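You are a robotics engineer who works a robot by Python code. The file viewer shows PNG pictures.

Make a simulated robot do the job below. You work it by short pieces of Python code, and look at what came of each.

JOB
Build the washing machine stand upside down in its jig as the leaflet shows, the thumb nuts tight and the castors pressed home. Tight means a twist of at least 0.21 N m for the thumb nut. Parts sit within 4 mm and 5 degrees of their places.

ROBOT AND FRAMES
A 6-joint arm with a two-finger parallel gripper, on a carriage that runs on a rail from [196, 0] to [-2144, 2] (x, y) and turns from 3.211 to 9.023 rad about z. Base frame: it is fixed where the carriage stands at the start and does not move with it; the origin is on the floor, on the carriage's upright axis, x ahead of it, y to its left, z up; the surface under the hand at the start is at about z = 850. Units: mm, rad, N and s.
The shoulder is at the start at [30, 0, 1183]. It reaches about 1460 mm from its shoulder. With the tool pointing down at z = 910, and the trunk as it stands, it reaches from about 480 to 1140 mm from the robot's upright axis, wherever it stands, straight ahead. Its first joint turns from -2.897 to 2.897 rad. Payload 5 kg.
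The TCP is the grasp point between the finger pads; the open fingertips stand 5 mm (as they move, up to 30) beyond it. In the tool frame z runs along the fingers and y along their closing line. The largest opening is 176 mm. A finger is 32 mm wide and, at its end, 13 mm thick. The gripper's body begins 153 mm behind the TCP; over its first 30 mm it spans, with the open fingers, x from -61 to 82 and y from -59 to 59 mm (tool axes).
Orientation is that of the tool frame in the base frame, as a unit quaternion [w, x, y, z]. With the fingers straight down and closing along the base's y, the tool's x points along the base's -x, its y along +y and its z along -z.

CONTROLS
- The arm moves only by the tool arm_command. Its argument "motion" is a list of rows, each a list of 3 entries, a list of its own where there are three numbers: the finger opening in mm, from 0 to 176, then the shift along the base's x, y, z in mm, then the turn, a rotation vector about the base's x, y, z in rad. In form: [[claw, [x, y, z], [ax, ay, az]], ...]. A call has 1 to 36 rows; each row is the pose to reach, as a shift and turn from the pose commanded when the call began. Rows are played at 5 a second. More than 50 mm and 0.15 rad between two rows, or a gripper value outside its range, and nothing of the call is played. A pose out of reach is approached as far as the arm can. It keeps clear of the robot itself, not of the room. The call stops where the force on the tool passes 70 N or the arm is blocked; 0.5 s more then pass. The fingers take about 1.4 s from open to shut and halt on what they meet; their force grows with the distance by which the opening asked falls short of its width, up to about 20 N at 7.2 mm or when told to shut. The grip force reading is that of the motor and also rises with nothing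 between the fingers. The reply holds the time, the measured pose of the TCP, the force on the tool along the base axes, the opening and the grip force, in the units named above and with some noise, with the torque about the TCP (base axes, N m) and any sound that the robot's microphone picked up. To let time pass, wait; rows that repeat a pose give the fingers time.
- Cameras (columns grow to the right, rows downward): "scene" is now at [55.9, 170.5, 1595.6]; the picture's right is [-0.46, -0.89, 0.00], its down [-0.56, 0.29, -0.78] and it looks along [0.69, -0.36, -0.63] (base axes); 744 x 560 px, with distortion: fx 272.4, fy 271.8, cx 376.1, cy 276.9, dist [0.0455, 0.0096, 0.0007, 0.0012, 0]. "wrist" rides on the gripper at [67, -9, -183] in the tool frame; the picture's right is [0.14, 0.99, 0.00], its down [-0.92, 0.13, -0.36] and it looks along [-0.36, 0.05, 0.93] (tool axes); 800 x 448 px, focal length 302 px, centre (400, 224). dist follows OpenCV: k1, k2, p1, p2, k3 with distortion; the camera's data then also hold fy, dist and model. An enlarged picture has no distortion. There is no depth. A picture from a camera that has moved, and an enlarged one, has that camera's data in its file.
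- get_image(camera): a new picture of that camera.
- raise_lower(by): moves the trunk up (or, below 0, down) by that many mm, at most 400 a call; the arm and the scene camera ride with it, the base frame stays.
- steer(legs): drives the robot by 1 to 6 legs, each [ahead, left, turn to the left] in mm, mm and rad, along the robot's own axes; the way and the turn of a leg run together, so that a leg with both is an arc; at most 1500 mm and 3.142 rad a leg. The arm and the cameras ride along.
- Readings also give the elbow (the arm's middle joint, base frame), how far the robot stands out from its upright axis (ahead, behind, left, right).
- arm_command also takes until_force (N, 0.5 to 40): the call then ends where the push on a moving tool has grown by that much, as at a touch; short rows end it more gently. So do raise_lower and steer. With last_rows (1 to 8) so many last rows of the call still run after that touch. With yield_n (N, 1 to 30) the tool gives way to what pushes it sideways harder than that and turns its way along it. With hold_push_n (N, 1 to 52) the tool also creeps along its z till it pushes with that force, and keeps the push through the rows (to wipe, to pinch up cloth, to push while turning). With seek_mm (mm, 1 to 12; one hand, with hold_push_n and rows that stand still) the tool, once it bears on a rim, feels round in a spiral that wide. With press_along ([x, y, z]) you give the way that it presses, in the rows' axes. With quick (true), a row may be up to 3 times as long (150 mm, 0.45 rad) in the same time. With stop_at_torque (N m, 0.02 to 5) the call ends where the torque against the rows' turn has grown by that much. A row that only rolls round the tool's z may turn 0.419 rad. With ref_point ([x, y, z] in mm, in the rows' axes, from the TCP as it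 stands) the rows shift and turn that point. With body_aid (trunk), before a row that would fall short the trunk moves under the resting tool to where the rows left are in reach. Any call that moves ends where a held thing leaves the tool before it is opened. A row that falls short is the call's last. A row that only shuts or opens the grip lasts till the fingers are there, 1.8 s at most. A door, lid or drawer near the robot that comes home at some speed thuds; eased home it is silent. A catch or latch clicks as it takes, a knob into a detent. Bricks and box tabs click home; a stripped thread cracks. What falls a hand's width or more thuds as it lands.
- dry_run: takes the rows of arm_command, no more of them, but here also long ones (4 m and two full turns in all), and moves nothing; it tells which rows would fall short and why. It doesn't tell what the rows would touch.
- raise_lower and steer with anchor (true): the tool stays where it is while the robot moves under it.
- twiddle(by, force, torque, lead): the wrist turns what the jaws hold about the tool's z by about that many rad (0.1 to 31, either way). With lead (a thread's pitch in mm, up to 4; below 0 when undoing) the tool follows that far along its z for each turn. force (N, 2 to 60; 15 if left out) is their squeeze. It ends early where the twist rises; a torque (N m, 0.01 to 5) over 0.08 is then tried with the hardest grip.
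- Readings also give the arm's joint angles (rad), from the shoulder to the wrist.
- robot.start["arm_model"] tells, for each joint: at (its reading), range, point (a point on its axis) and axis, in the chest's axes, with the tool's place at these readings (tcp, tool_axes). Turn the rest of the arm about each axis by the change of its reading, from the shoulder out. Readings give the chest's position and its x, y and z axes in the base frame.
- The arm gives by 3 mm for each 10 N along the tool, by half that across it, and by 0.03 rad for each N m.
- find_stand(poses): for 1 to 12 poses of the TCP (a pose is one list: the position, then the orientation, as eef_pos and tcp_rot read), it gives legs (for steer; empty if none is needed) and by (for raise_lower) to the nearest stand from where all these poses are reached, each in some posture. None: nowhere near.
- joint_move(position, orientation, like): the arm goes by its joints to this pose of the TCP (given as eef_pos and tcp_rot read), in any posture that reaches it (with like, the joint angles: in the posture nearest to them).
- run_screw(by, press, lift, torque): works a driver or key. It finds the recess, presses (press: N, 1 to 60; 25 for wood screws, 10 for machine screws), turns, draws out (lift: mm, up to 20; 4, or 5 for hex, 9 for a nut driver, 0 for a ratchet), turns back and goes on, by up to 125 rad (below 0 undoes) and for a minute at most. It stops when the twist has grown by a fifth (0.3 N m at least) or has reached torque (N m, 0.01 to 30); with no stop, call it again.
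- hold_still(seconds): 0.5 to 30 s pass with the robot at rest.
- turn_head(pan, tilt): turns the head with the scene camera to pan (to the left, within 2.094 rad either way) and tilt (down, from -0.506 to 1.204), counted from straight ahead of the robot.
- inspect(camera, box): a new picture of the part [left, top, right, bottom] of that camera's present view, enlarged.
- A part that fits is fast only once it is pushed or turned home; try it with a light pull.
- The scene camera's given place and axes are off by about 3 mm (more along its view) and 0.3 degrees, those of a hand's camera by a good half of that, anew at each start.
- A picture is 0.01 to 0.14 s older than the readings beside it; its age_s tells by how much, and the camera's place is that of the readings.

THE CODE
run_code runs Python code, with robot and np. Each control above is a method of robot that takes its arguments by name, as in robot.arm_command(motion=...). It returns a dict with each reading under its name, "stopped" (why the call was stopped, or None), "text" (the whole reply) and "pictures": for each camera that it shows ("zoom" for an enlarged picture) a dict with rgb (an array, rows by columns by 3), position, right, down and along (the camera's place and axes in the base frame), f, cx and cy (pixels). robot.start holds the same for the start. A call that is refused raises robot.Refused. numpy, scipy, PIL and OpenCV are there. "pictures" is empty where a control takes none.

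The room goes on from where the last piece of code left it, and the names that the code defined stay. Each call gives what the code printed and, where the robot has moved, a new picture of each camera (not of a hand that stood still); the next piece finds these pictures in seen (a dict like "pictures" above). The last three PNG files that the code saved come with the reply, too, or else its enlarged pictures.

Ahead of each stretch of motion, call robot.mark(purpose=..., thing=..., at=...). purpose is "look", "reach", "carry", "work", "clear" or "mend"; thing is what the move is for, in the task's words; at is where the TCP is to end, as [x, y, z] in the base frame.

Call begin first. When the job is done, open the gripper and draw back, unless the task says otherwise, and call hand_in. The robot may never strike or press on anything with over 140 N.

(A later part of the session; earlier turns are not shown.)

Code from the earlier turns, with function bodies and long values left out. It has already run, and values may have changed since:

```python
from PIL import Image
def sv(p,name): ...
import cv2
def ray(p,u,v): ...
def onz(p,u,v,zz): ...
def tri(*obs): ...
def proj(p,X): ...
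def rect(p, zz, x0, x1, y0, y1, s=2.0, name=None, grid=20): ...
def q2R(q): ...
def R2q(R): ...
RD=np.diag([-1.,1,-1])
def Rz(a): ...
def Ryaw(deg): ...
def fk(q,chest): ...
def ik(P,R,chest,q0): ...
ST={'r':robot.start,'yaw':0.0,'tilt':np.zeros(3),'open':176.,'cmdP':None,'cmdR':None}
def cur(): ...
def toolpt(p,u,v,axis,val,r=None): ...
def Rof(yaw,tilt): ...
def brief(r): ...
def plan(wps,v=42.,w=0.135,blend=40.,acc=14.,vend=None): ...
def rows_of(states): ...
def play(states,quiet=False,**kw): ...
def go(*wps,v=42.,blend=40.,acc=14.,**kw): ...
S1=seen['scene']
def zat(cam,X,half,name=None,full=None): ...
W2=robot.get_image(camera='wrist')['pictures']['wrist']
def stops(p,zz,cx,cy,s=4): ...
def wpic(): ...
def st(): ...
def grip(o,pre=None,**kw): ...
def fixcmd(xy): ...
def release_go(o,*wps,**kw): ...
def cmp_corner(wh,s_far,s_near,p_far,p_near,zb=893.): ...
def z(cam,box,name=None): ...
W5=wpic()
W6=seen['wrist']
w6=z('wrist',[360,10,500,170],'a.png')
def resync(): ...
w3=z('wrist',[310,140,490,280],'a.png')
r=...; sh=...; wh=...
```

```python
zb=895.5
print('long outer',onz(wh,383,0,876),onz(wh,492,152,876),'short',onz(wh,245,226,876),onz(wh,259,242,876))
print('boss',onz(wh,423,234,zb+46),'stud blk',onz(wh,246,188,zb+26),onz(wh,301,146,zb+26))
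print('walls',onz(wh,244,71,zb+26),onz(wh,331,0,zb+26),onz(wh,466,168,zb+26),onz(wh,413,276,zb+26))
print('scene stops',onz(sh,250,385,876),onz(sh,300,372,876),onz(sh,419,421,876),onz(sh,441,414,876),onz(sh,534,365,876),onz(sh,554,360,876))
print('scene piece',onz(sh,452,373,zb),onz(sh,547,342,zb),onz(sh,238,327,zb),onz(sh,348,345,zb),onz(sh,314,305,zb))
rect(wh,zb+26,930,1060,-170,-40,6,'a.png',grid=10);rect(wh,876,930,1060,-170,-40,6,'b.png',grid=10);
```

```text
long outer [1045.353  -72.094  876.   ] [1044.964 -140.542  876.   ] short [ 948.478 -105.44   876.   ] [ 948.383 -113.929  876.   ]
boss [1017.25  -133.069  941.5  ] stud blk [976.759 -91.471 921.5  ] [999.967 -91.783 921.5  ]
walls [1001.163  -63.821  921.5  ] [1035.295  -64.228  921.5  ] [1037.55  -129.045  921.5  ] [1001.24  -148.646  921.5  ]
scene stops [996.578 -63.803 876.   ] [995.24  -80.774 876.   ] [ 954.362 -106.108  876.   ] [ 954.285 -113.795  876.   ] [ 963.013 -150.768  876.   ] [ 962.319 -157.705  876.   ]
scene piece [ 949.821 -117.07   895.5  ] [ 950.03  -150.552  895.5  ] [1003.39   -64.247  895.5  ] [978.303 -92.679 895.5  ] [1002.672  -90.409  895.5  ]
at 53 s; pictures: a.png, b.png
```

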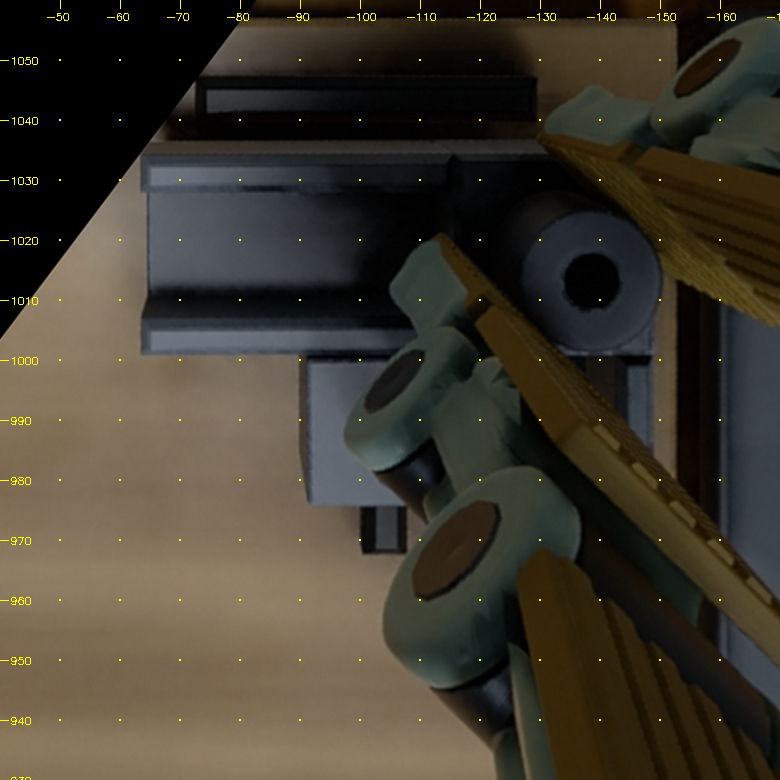

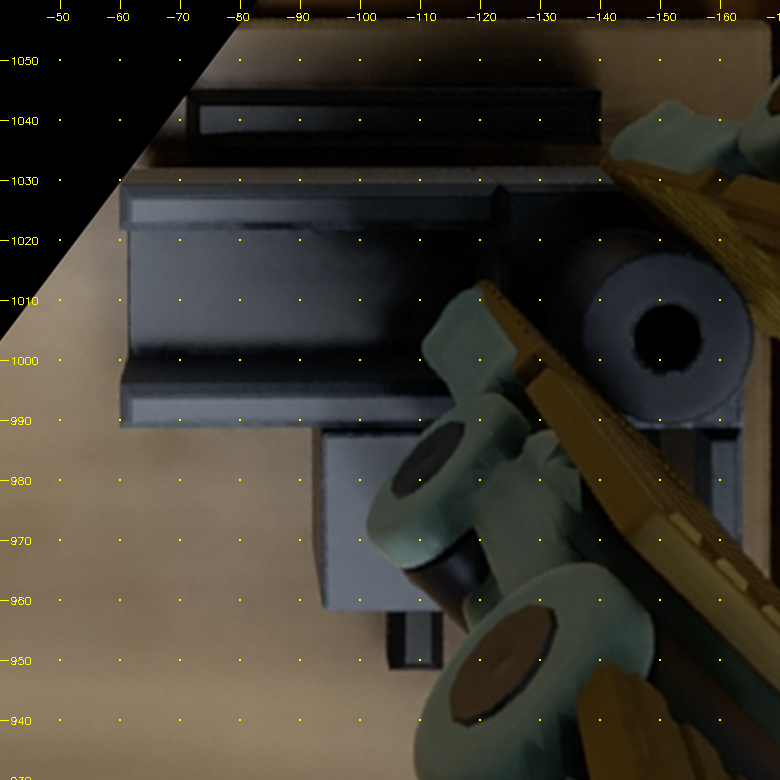

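```python
r=go(dict(p=(1018.3,-130.3,942),b=3),dict(p=(1018.3,-130.3,924)),v=4,until_force=6)
wh=z('wrist',[280,90,500,290],'b.png'); sh=zat('scene',(1000,-110,900),30,'c.png')
sT2=zat('scene',(900,-390,880),60,'a.png')
```

```text
t 55.1 pos [1017.7, -129.2, 930.4] F [-0.5, 0.5, 0.8] T [-0.05, 0.04, 0.0] open 21.9 grip 20.0 stop stopped in row 6: the force on the tool changed by as much as was asked; the commanded pose now lies on the row's line, as far along as the tool got
   q [0.15, 0.871, 0.0, 1.489, 0.002, 0.782, 2.208] rot err deg [ 0.106  0.044 -0.078]
    ["joints allow a turn about the tool's z of: [0.698, -5.236]", "stopped in row 6: the force on the tool changed by as much as was asked; the commanded pose now lies on the row's line, as far along as the tool got"]
at 55 s; pictures: scene, wrist, b.png, c.png, a.png
```

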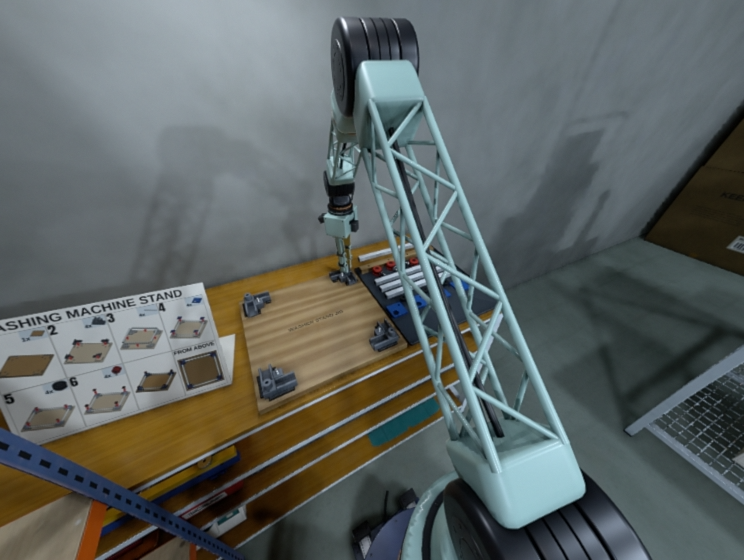

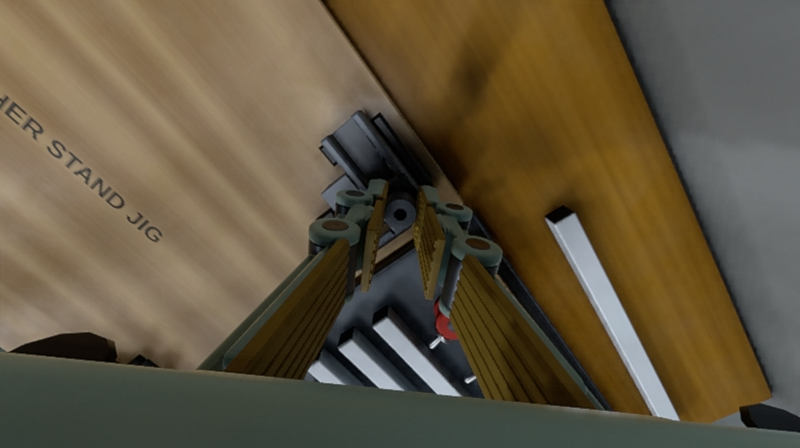

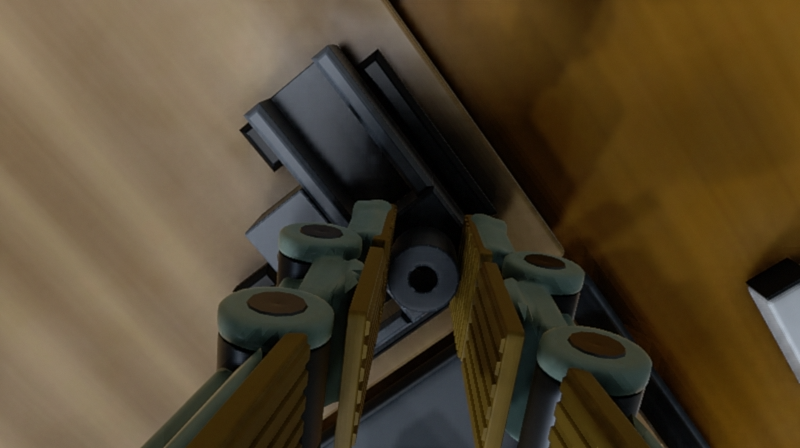

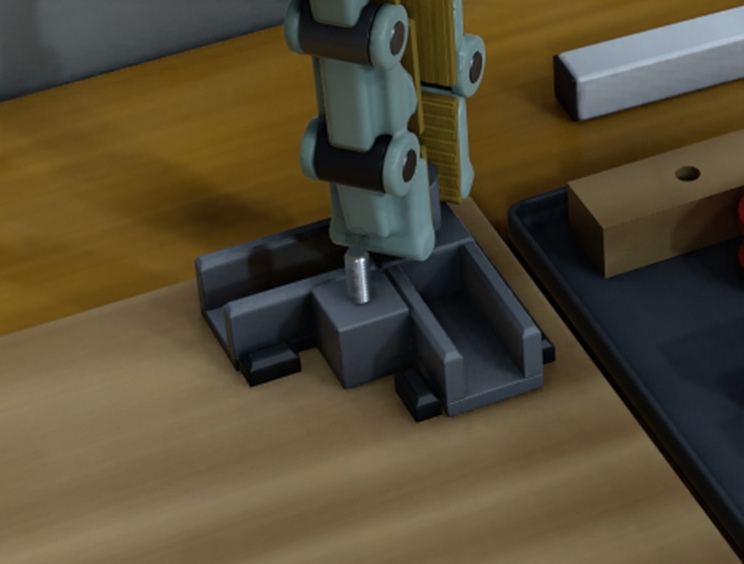

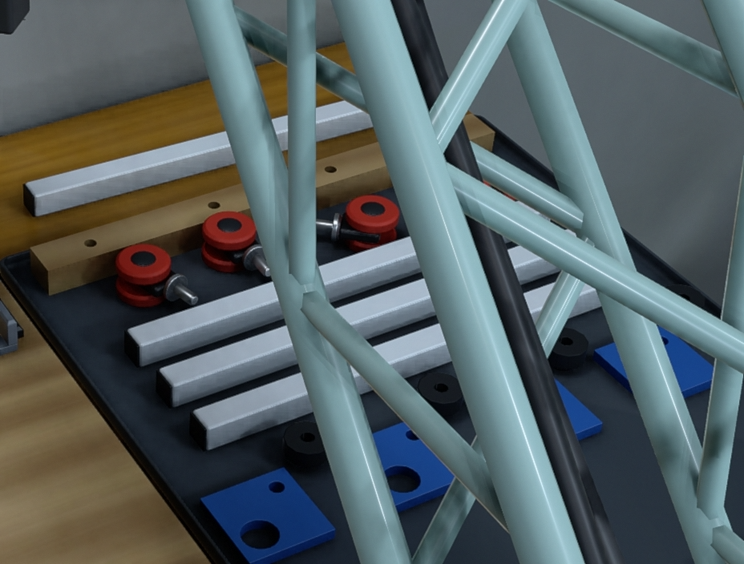

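```python
W7=seen['wrist']
w7=z('wrist',[500,170,800,430])
a=rect(W6,877,760,1140,-600,-190,2,grid=20);b=rect(W2,877,760,1140,-600,-190,2,grid=20)
Image.fromarray(np.hstack([a,b])).save('a.png')
a=rect(W7,874,760,1140,-600,-190,2,grid=20);b=rect(W5,877,760,1140,-600,-190,2,grid=20)
Image.fromarray(np.hstack([a,b])).save('b.png')
rect(w7,874,1050,1140,-600,-190,3,'c.png',grid=20);
```

```text
at 55 s; pictures: a.png, b.png, c.png
```

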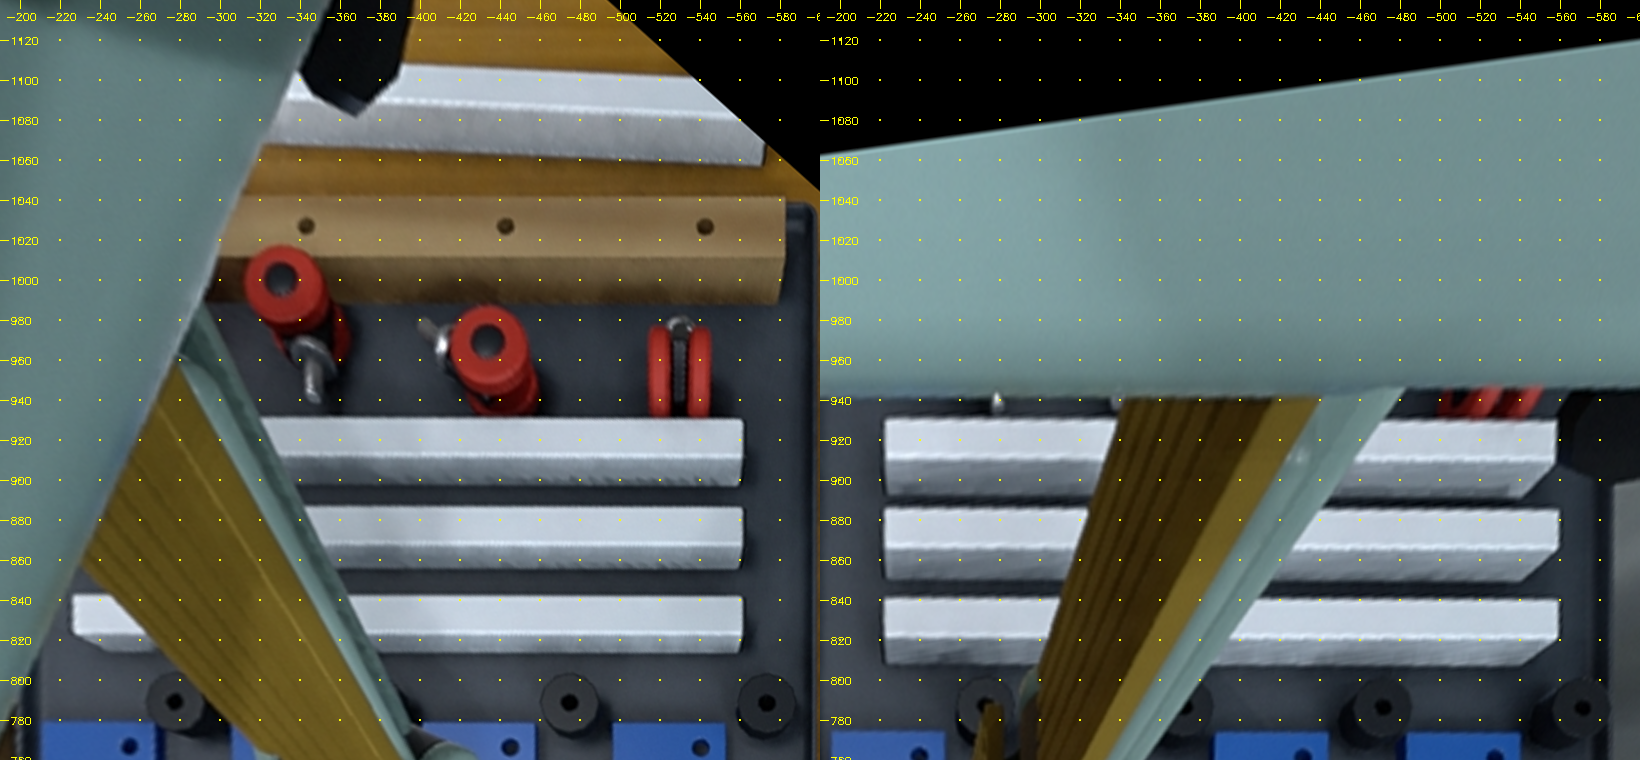

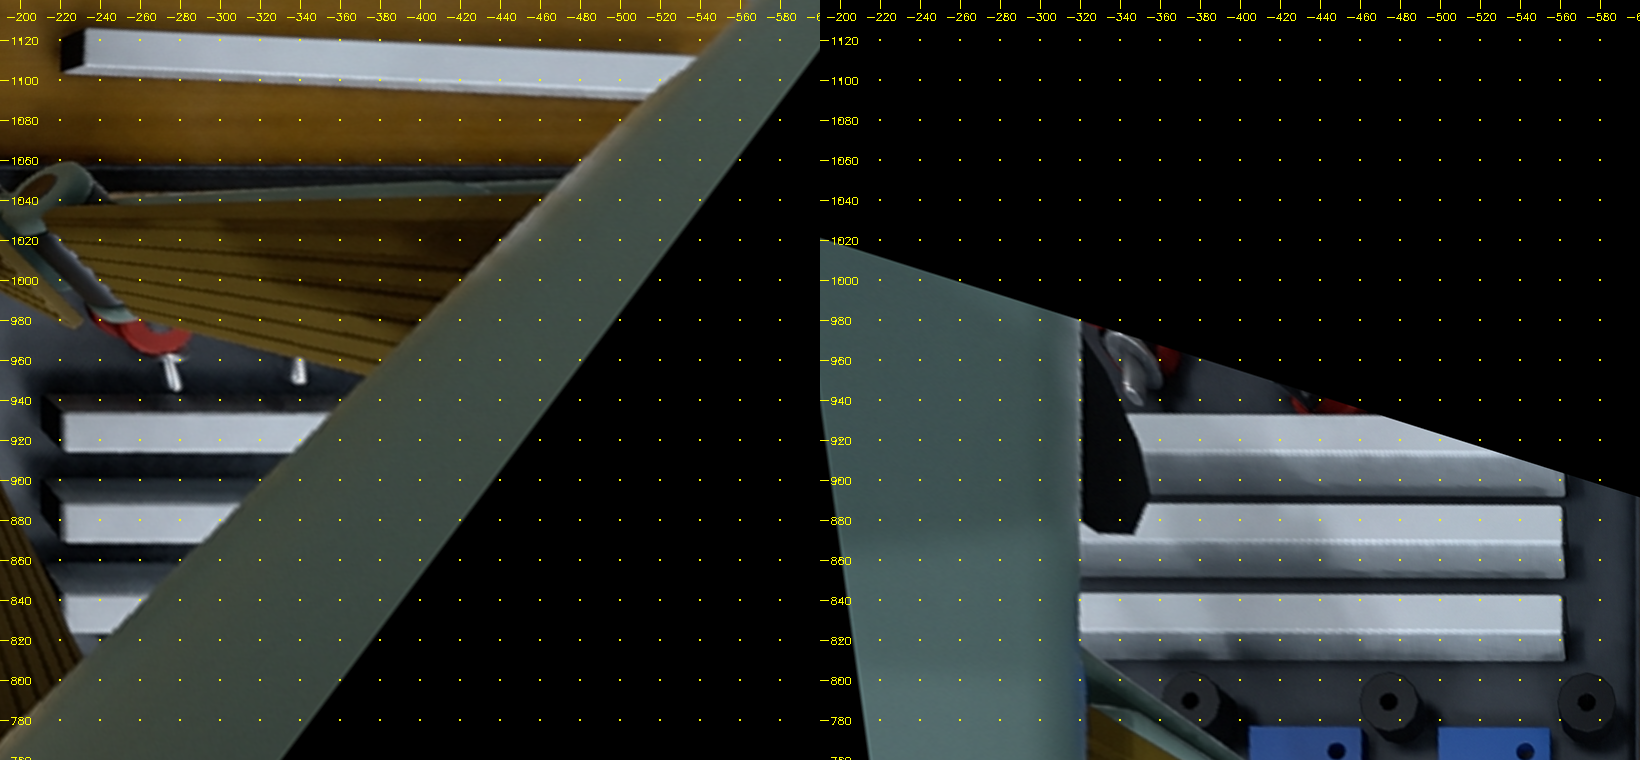

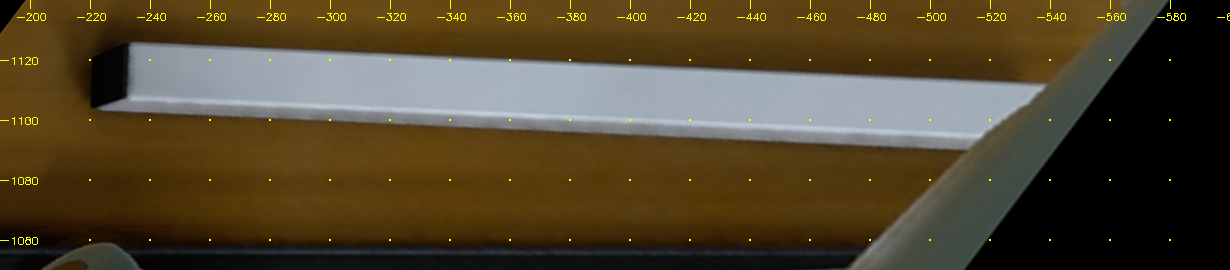

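```python
print('bench far edge',onz(W7,640,95,852),onz(W7,735,310,852),onz(S1,416,233,852))
fixcmd((1018.3,-130.3))
edge=onz(W7,640,95,852)[0]
if edge>1190:
    robot.mark(purpose='reach',thing='tube on the bench',at=[1109,-402.5,886])
    r=release_go(34,dict(d=(0,0,40),b=15,v=25),dict(p=(1109,-402.5,960),yaw=-92.5,o=42,b=35),dict(p=(1109,-402.5,887),v=18))
    Wt=wpic(); rect(Wt,873,1060,1160,-600,-220,3,'a.png',grid=20); s3=zat('scene',(1109,-402,870),45,'b.png')
```

```text
bench far edge [1217.477 -187.138  852.   ] [1219.127 -449.491  852.   ] [1209.762 -613.204  852.   ]
t 58.6 pos [1107.4, -402.8, 890.0] F [0.1, 0.4, -0.6] T [-0.01, 0.0, -0.01] open 41.2 grip 0.0 stop None
   q [0.396, 1.159, 0.0, 0.895, -0.002, 1.087, 1.227] rot err deg [ 0.004  0.162 -0.417]
    ["joints allow a turn about the tool's z of: [1.745, -4.189]"]
at 59 s; pictures: scene, wrist, a.png, b.png
```

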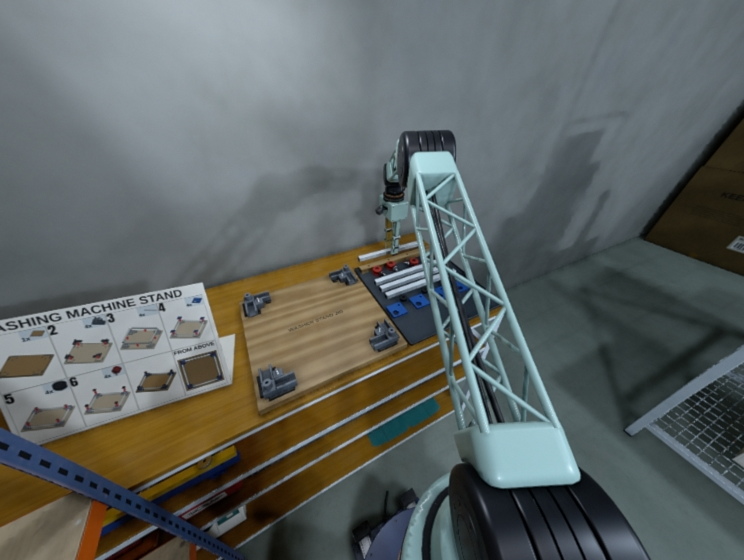

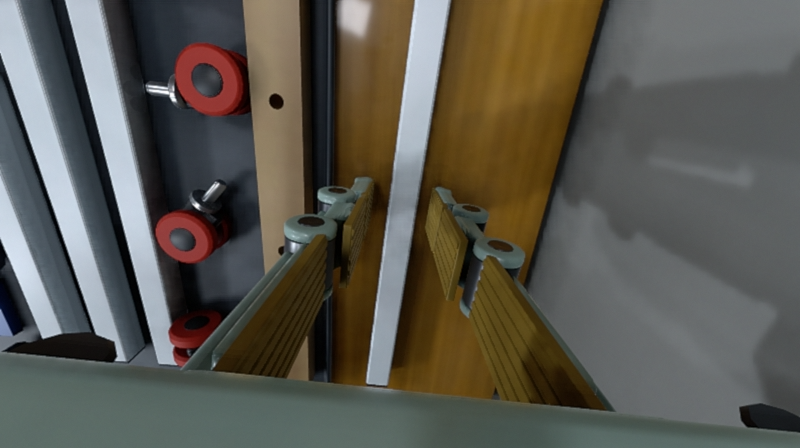

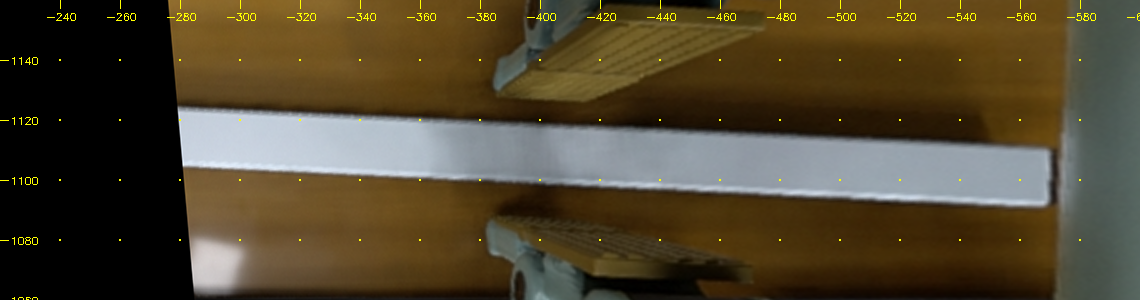

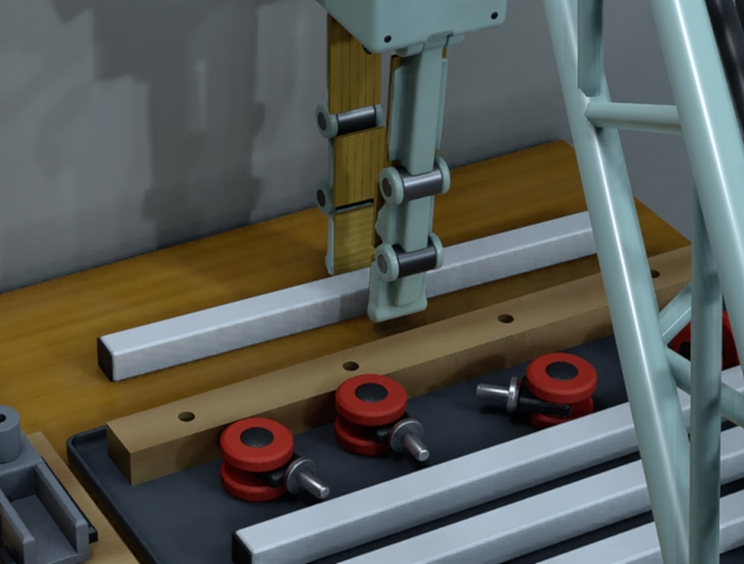

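```python
wK_a=z('wrist',[120,25,280,135]);wK_b=z('wrist',[120,165,280,275]);wK_c=z('wrist',[130,290,270,385]);sK3=s3
sv(wK_a,'k1.png');sv(wK_b,'k2.png')
print(Wt['position'])
r=grip(0,pre=[dict(d=(1.2,0.5,-4),yaw=-92.2,o=32)])
print(wpic()['position'])
if 16<r['opening']<24:
    robot.mark(purpose='carry',thing='far tube',at=[1018,59.3,916])
    r=go(dict(d=(0,0,100),b=30,v=25),dict(p=(1018.5,59.3,983),yaw=-90,b=30),dict(p=(1018.5,59.3,945),v=16),acc=10)
    Wt=wpic(); wa=z('wrist',[350,0,510,90]);wb=z('wrist',[320,310,450,390])
    s3=zat('scene',(1018,59,900),75,'c.png')
```

```text
[1102.1 -336.3 1073.3]
t 59.3 pos [1108.8, -402.8, 884.1] F [0.8, 1.2, 0.6] T [0.1, -0.02, 0.02] open 19.9 grip 19.4 stop None
   q [0.394, 1.168, 0.0, 0.887, -0.002, 1.089, 1.22] rot err deg [ 0.     0.    -0.231]
    ["joints allow a turn about the tool's z of: [1.745, -4.189]"]
[1104.  -335.9 1067.6]
t 63.5 pos [1018.4, 59.5, 945.7] F [-0.3, 0.3, -1.7] T [0.01, -0.01, -0.02] open 19.9 grip 19.6 stop None
   q [-0.063, 0.848, 0.0, 1.504, 0.005, 0.789, 1.637] rot err deg [ 0.243 -0.081 -0.162]
    ["joints allow a turn about the tool's z of: [1.222, -4.538]"]
at 64 s; pictures: scene, wrist, k1.png, k2.png, c.png
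```

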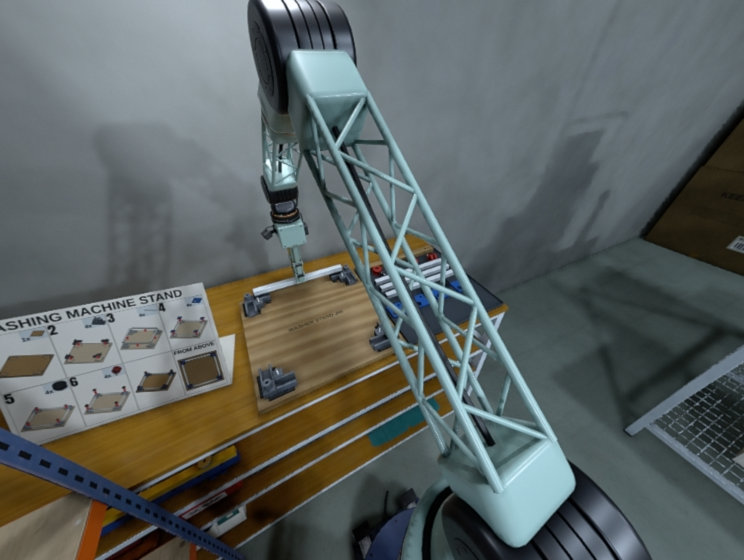

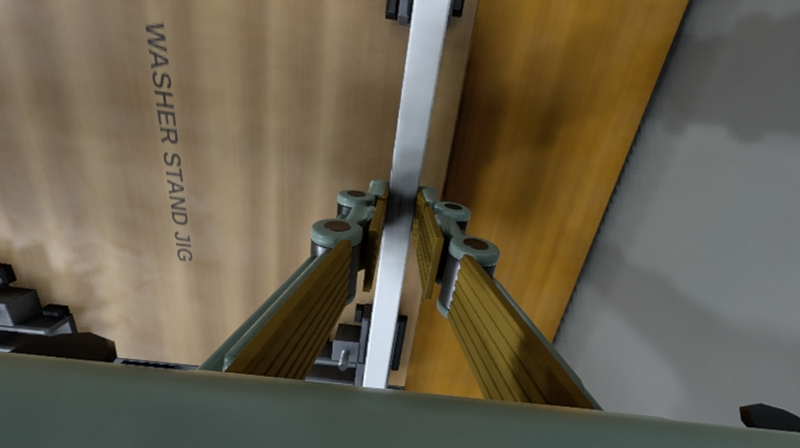

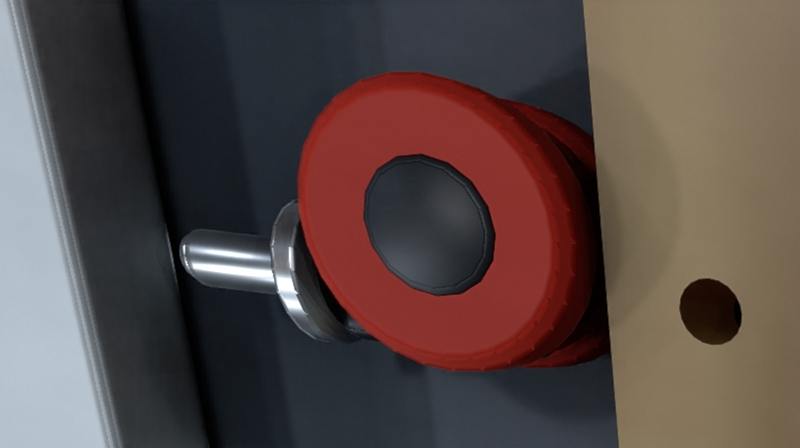

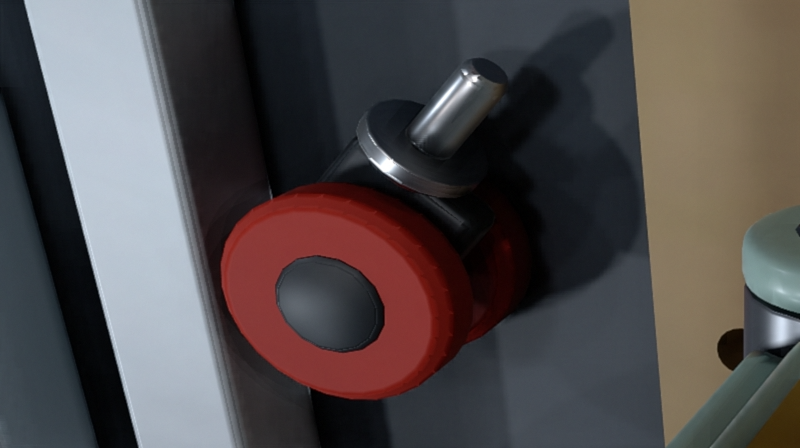

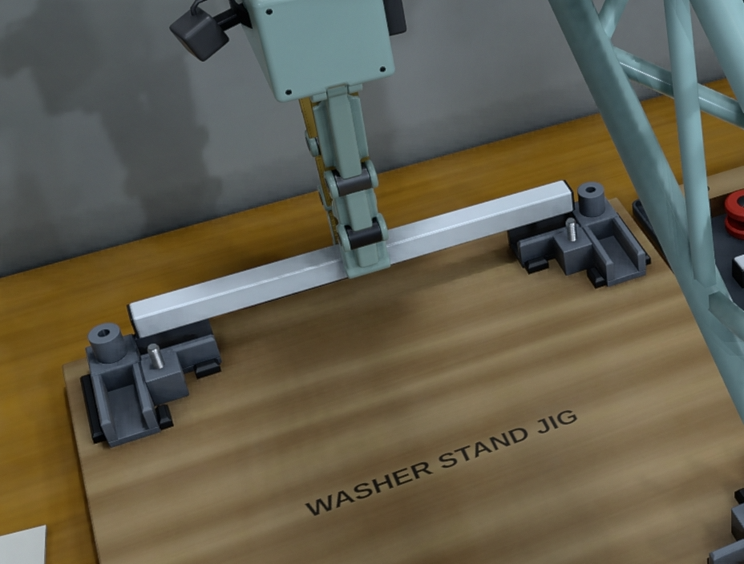

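```python
sv(wa,'a.png');sv(wb,'b.png')
def tube_edges(p,zz,c,axis,ts,half=16):
    """centre and width of the bright top face across the tube at given stations along the axis (0: tube along x, 1: along y)"""
    out=[]
    for t in ts:
        u=np.linspace(-half,half,int(half*20)+1)
        P=np.zeros((len(u),3));P[:,2]=zz;P[:,axis]=t;P[:,1-axis]=c+u
        uv=proj(p,P).astype(np.float32)
        g=cv2.remap(np.asarray(p['rgb']).astype(np.float32)[...,2],uv[None,:,0],uv[None,:,1],cv2.INTER_LINEAR)[0]
        th=(np.median(g[len(u)//2-30:len(u)//2+30])+min(g[:20].mean(),g[-20:].mean(),g.min()+20))/2
        i=j=len(u)//2
        while i>0 and g[i]>th:i-=1
        while j<len(u)-1 and g[j]>th:j+=1
        out.append((t,round(c+(u[i]+u[j])/2,2),round(u[j]-u[i],1)))
    return np.array(out)
print(tube_edges(Wt,934.6,1018.5,1,[170,140,110,10,-20,-50,-90]))
print('bosses scene',onz(s3,104,333,922),onz(s3,590,189,922))
print('tube ends scene',onz(s3,129,304,934.6),onz(s3,135,319,934.6),onz(s3,563,181,934.6),onz(s3,572,191,934.6))
a=rect(wa,902,980,1060,150,215,6,grid=10);b=rect(wb,902,980,1060,-120,-50,6,grid=10)
Image.fromarray(np.hstack([a,b])).save('c.png')
```

```text
[[ 170.   1019.3    19.6 ]
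 [ 140.   1018.85   19.3 ]
 [ 110.   1018.65   19.5 ]
 [  10.   1017.35   21.1 ]
 [ -20.   1017.5    20.  ]
 [ -50.   1017.3    20.  ]
 [ -90.   1016.8    19.8 ]]
bosses scene [1022.29   248.283  922.   ] [1021.839 -132.015  922.   ]
tube ends scene [1030.646  226.36   934.6  ] [1011.589  224.95   934.6  ] [1026.052 -110.948  934.6  ] [1009.986 -112.391  934.6  ]
at 64 s; pictures: a.png, b.png, c.png
```

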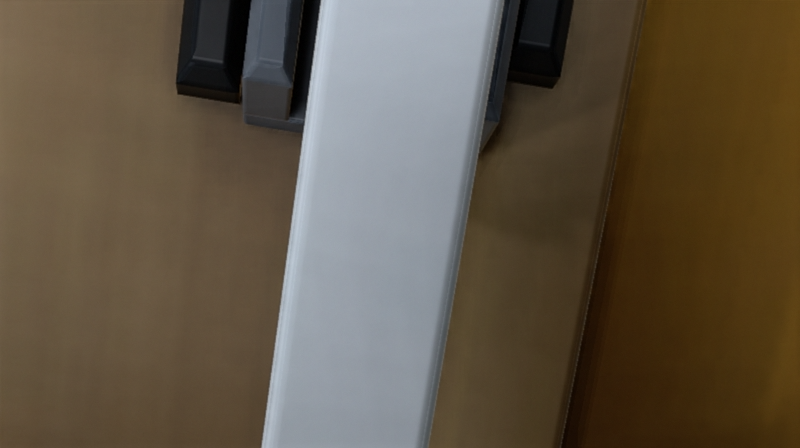

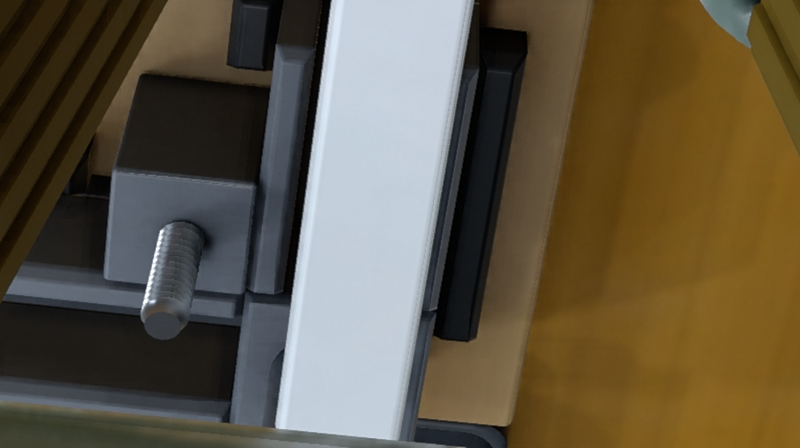

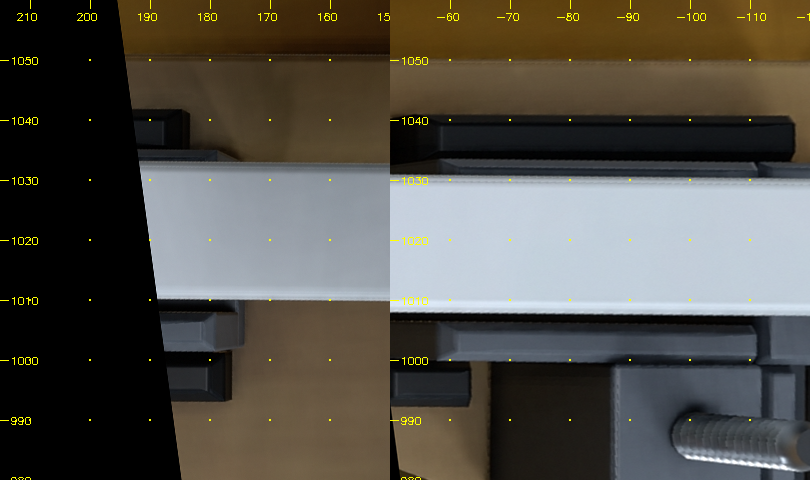

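```python
r=go(dict(p=(1018.0,60.2,938),yaw=-89.85,b=3),dict(p=(1018.0,60.2,906)),v=5,until_force=6)
s3=zat('scene',(1018,59,900),75,'c.png')
```

```text
t 65.7 pos [1016.6, 60.0, 915.8] F [-0.8, -0.2, -0.8] T [0.32, -0.03, -0.03] open 19.9 grip 19.2 stop stopped in row 8: the force on the tool changed by as much as was asked; the commanded pose now lies on the row's line, as far along as the tool got
   q [-0.066, 0.878, 0.0, 1.517, 0.003, 0.747, 1.639] rot err deg [ 0.162  0.    -0.312]
    ["joints allow a turn about the tool's z of: [1.222, -4.538]", "stopped in row 8: the force on the tool changed by as much as was asked; the commanded pose now lies on the row's line, as far along as the tool got"]
at 66 s; pictures: scene, wrist, c.png
```

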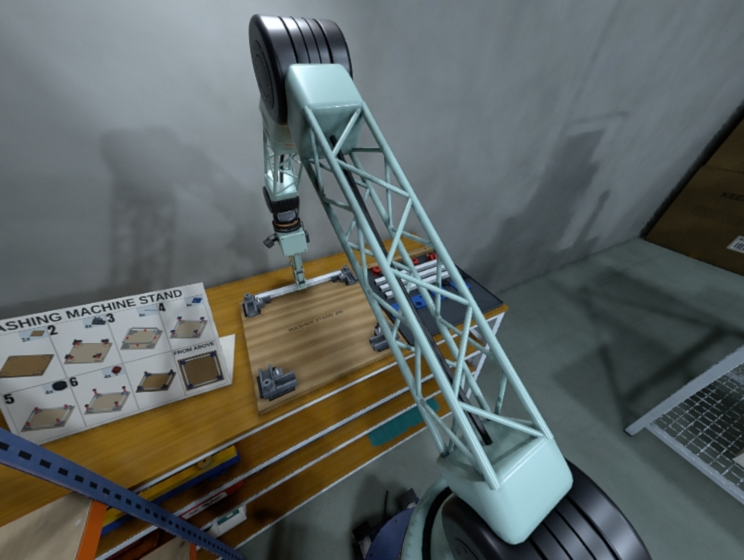

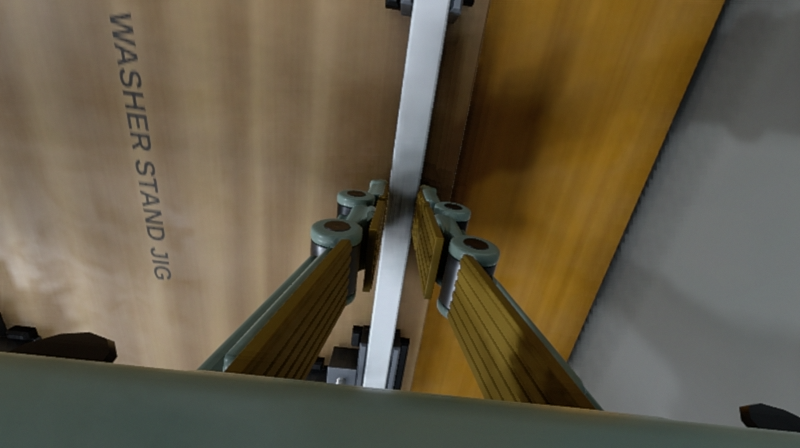

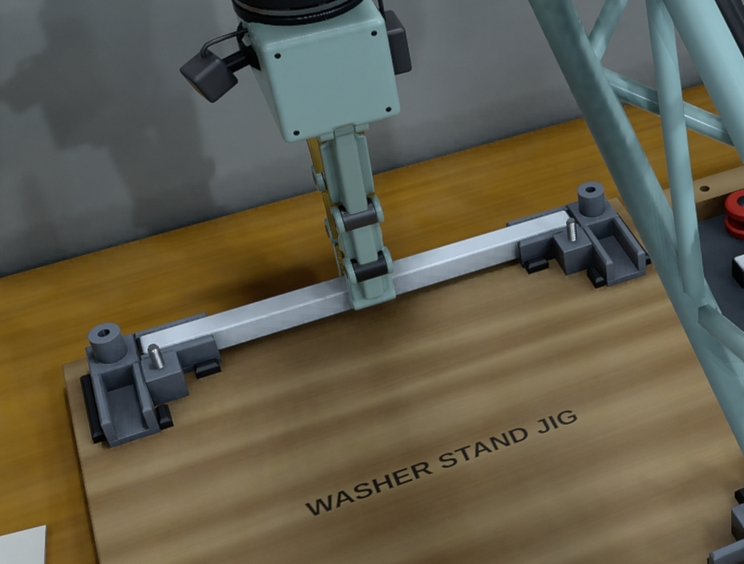

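```python
zat('scene',(1010,215,900),22,'a.png');zat('scene',(1010,-100,900),22,'b.png');
```

```text
at 66 s; pictures: a.png, b.png
```

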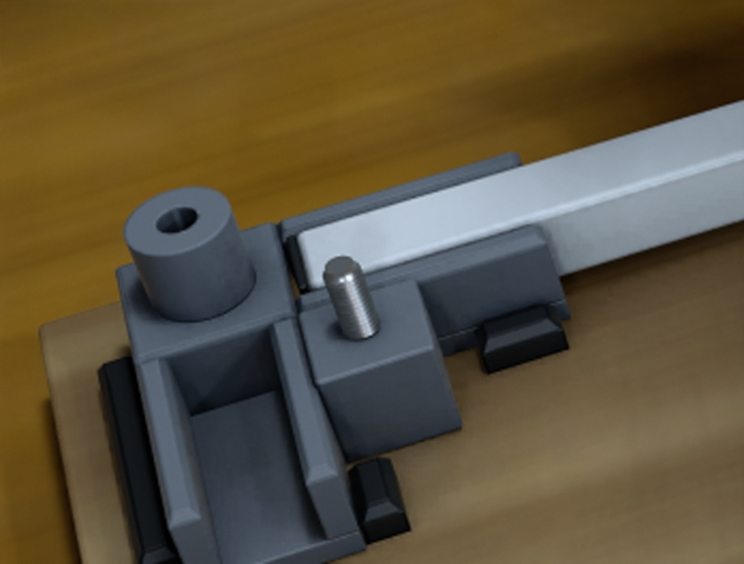

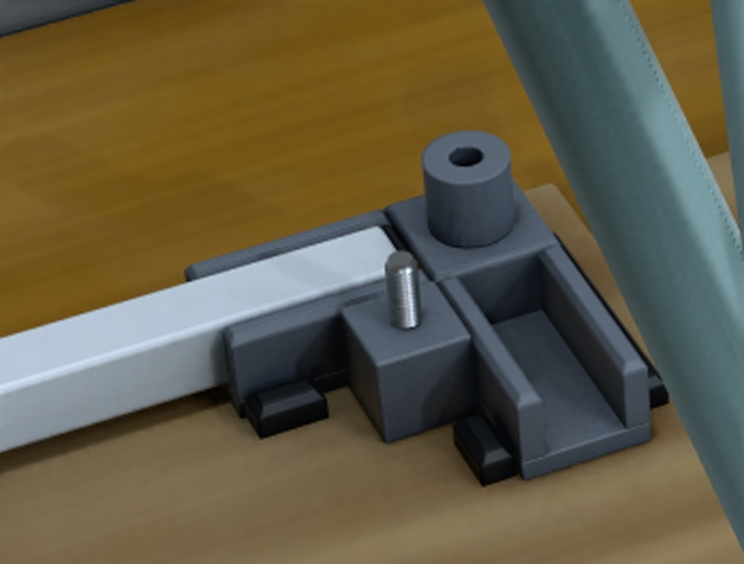

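```python
def est(W=None):
    W=W or wpic(); P,R=cur(); return (P+np.array(W['position'])-R@np.array([67,-9,-183.]))/2
def fixcmd(xy):
    ST['cmdP']=np.array([xy[0],xy[1],est()[2]],float)
fixcmd((1018.0,60.2))
robot.mark(purpose='reach',thing='near tube',at=[834,-391.5,888])
r=release_go(31,dict(d=(0,0,50),b=20,v=28),dict(p=(834,-391.5,965),yaw=-90,b=30),dict(p=(834,-391.5,915),v=18))
Wt=wpic();print(est(Wt)); rect(Wt,875.5,770,960,-600,-250,3,'a.png',grid=20)
print(tube_edges(Wt,875.5,834,1,[-290,-330,-360,-450,-500,-540]))
```

```text
t 70.2 pos [834.0, -391.5, 914.9] F [-0.6, 0.0, 0.1] T [0.01, 0.01, 0.02] open 30.4 grip 0.1 stop None
   q [0.515, 0.791, 0.0, 1.744, 0.005, 0.609, 1.056] rot err deg [ 0.243  0.081 -0.162]
    ["joints allow a turn about the tool's z of: [1.92, -4.014]"]
[ 833.376 -391.424  914.352]
[[-290.    833.7    19.2 ]
 [-330.    833.5    19.6 ]
 [-360.    833.6    20.  ]
 [-450.    833.05   20.3 ]
 [-500.    832.85   20.5 ]
 [-540.    832.8    20.2 ]]
at 70 s; pictures: scene, wrist, a.png
```

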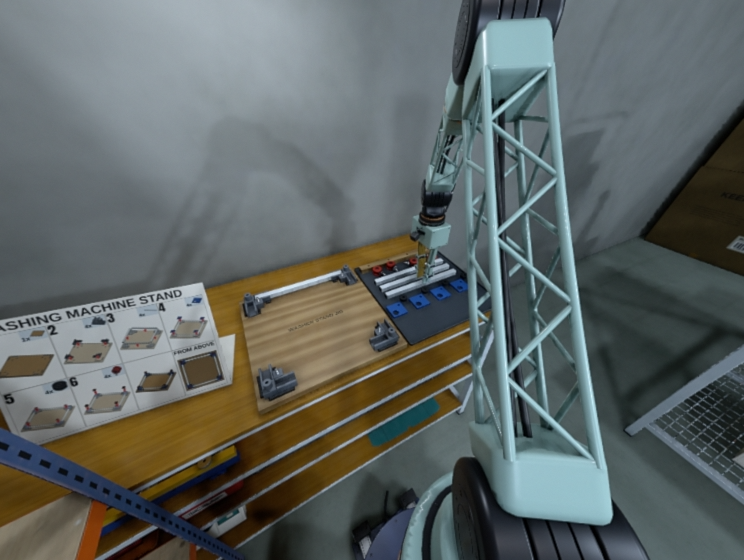

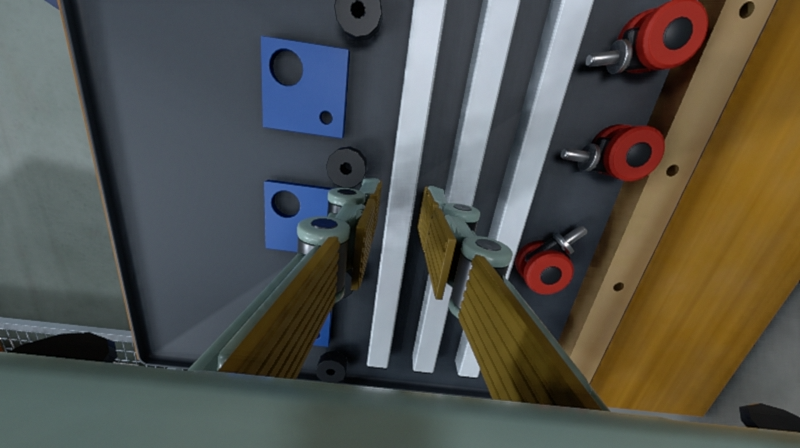

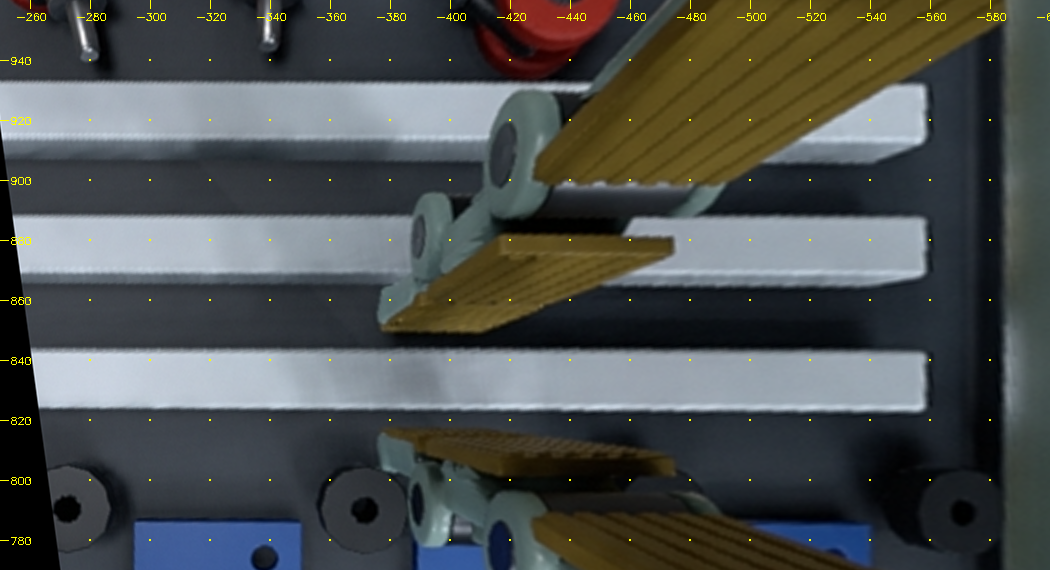

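```python
sv(z('wrist',[560,0,740,100]),'k1.png');wK1=z('wrist',[560,0,740,100]);wK2=z('wrist',[540,105,690,195]);wK3=z('wrist',[480,210,640,305])
r=grip(0,pre=[dict(p=(834.6,-391.5,888),yaw=-90,o=29)])
if 16<r['opening']<24 and not r['stopped']:
    robot.mark(purpose='carry',thing='near tube',at=[638,59.3,916])
    r=go(dict(d=(0,0,96),b=30,v=25),dict(p=(638.5,59.3,984),yaw=-90,b=30),dict(p=(638.5,59.3,945),v=16),acc=10)
    Wt=wpic(); wa=z('wrist',[350,0,510,90]);wb=z('wrist',[320,310,450,390])
    s3=zat('scene',(638,59,900),90,'c.png')
    print(est(Wt));zt=875.5+est(Wt)[2]-887.5
    print(tube_edges(Wt,zt,638,1,[170,140,110,-20,-50,-90]))
    a=rect(wa,902,600,680,150,215,6,grid=10);b=rect(wb,902,600,680,-120,-50,6,grid=10)
    Image.fromarray(np.hstack([a,b])).save('b.png')
```

```text
t 71.6 pos [834.6, -393.7, 887.8] F [-0.7, -0.7, 0.0] T [-0.05, 0.06, -0.05] open 19.9 grip 19.6 stop None
   q [0.515, 0.822, 0.0, 1.751, 0.003, 0.569, 1.058] rot err deg [ 0.162 -0.162 -0.162]
    ["joints allow a turn about the tool's z of: [1.92, -4.014]"]
t 75.8 pos [638.5, 59.1, 945.4] F [-0.5, -0.3, -2.2] T [0.04, 0.0, 0.02] open 19.9 grip 19.2 stop None
   q [-0.115, 0.51, 0.0, 2.412, 0.01, 0.216, 1.679] rot err deg [ 0.243 -0.081 -0.162]
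    ["joints allow a turn about the tool's z of: [1.222, -4.712]"]
[638.285  58.626 945.265]
[[170.   638.9   20.  ]
 [140.   638.75  19.9 ]
 [110.   638.25  19.5 ]
 [-20.   638.05  20.3 ]
 [-50.   637.95  20.5 ]
 [-90.   637.7   20.8 ]]
at 76 s; pictures: scene, wrist, k1.png, c.png, b.png
```

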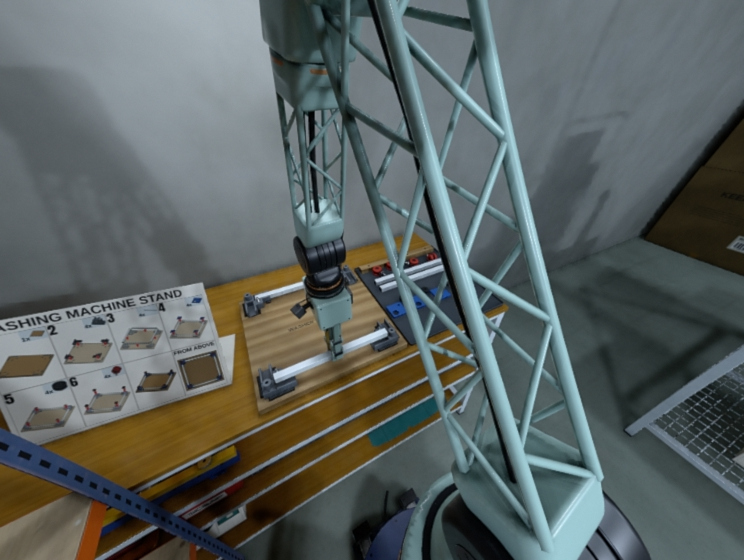

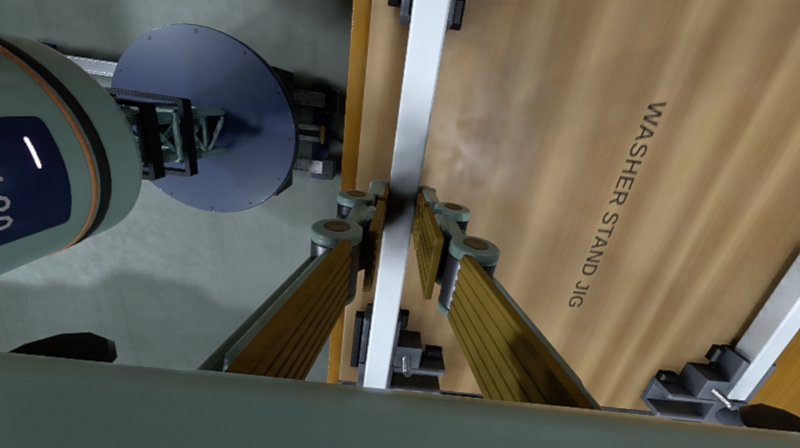

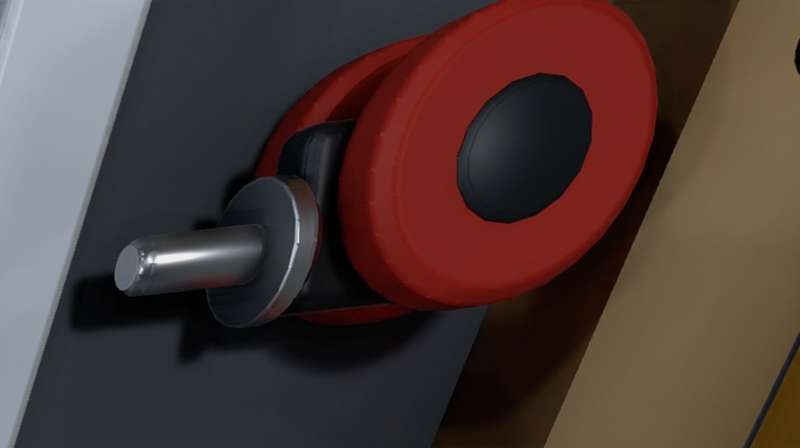

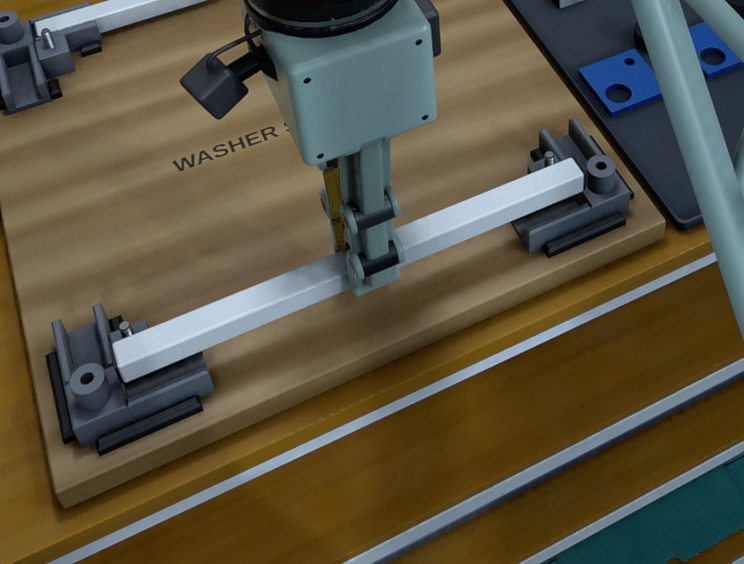

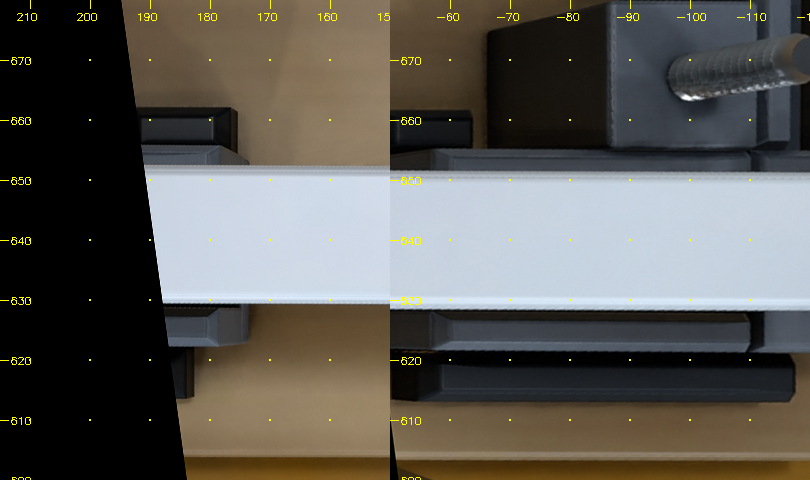

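```python
sa=zat('scene',(640,225,915),22,'a.png');sb=zat('scene',(640,-110,915),22,'b.png')
print('bosses scene',onz(s3,87,378,922),onz(s3,601,165,922))
print('tube ends scene',onz(s3,112,344,zt),onz(s3,118,365,zt),onz(s3,572,158,zt),onz(s3,584,175,zt))
a=rect(sa,zt,600,680,190,280,6,grid=10);b=rect(sb,zt,600,680,-160,-70,6,grid=10)
a2=rect(sa,922,600,680,190,280,6,grid=10);b2=rect(sb,922,600,680,-160,-70,6,grid=10)
Image.fromarray(np.vstack([np.hstack([a,b]),np.hstack([a2,b2])])).save('c.png');print(zt)
```

```text
bosses scene [641.662 247.716 922.   ] [ 641.65  -131.777  922.   ]
tube ends scene [650.631 227.659 933.265] [633.783 227.257 933.265] [ 649.54  -110.719  933.265] [ 631.234 -110.805  933.265]
933.26503718597
at 76 s; pictures: a.png, b.png, c.png
```

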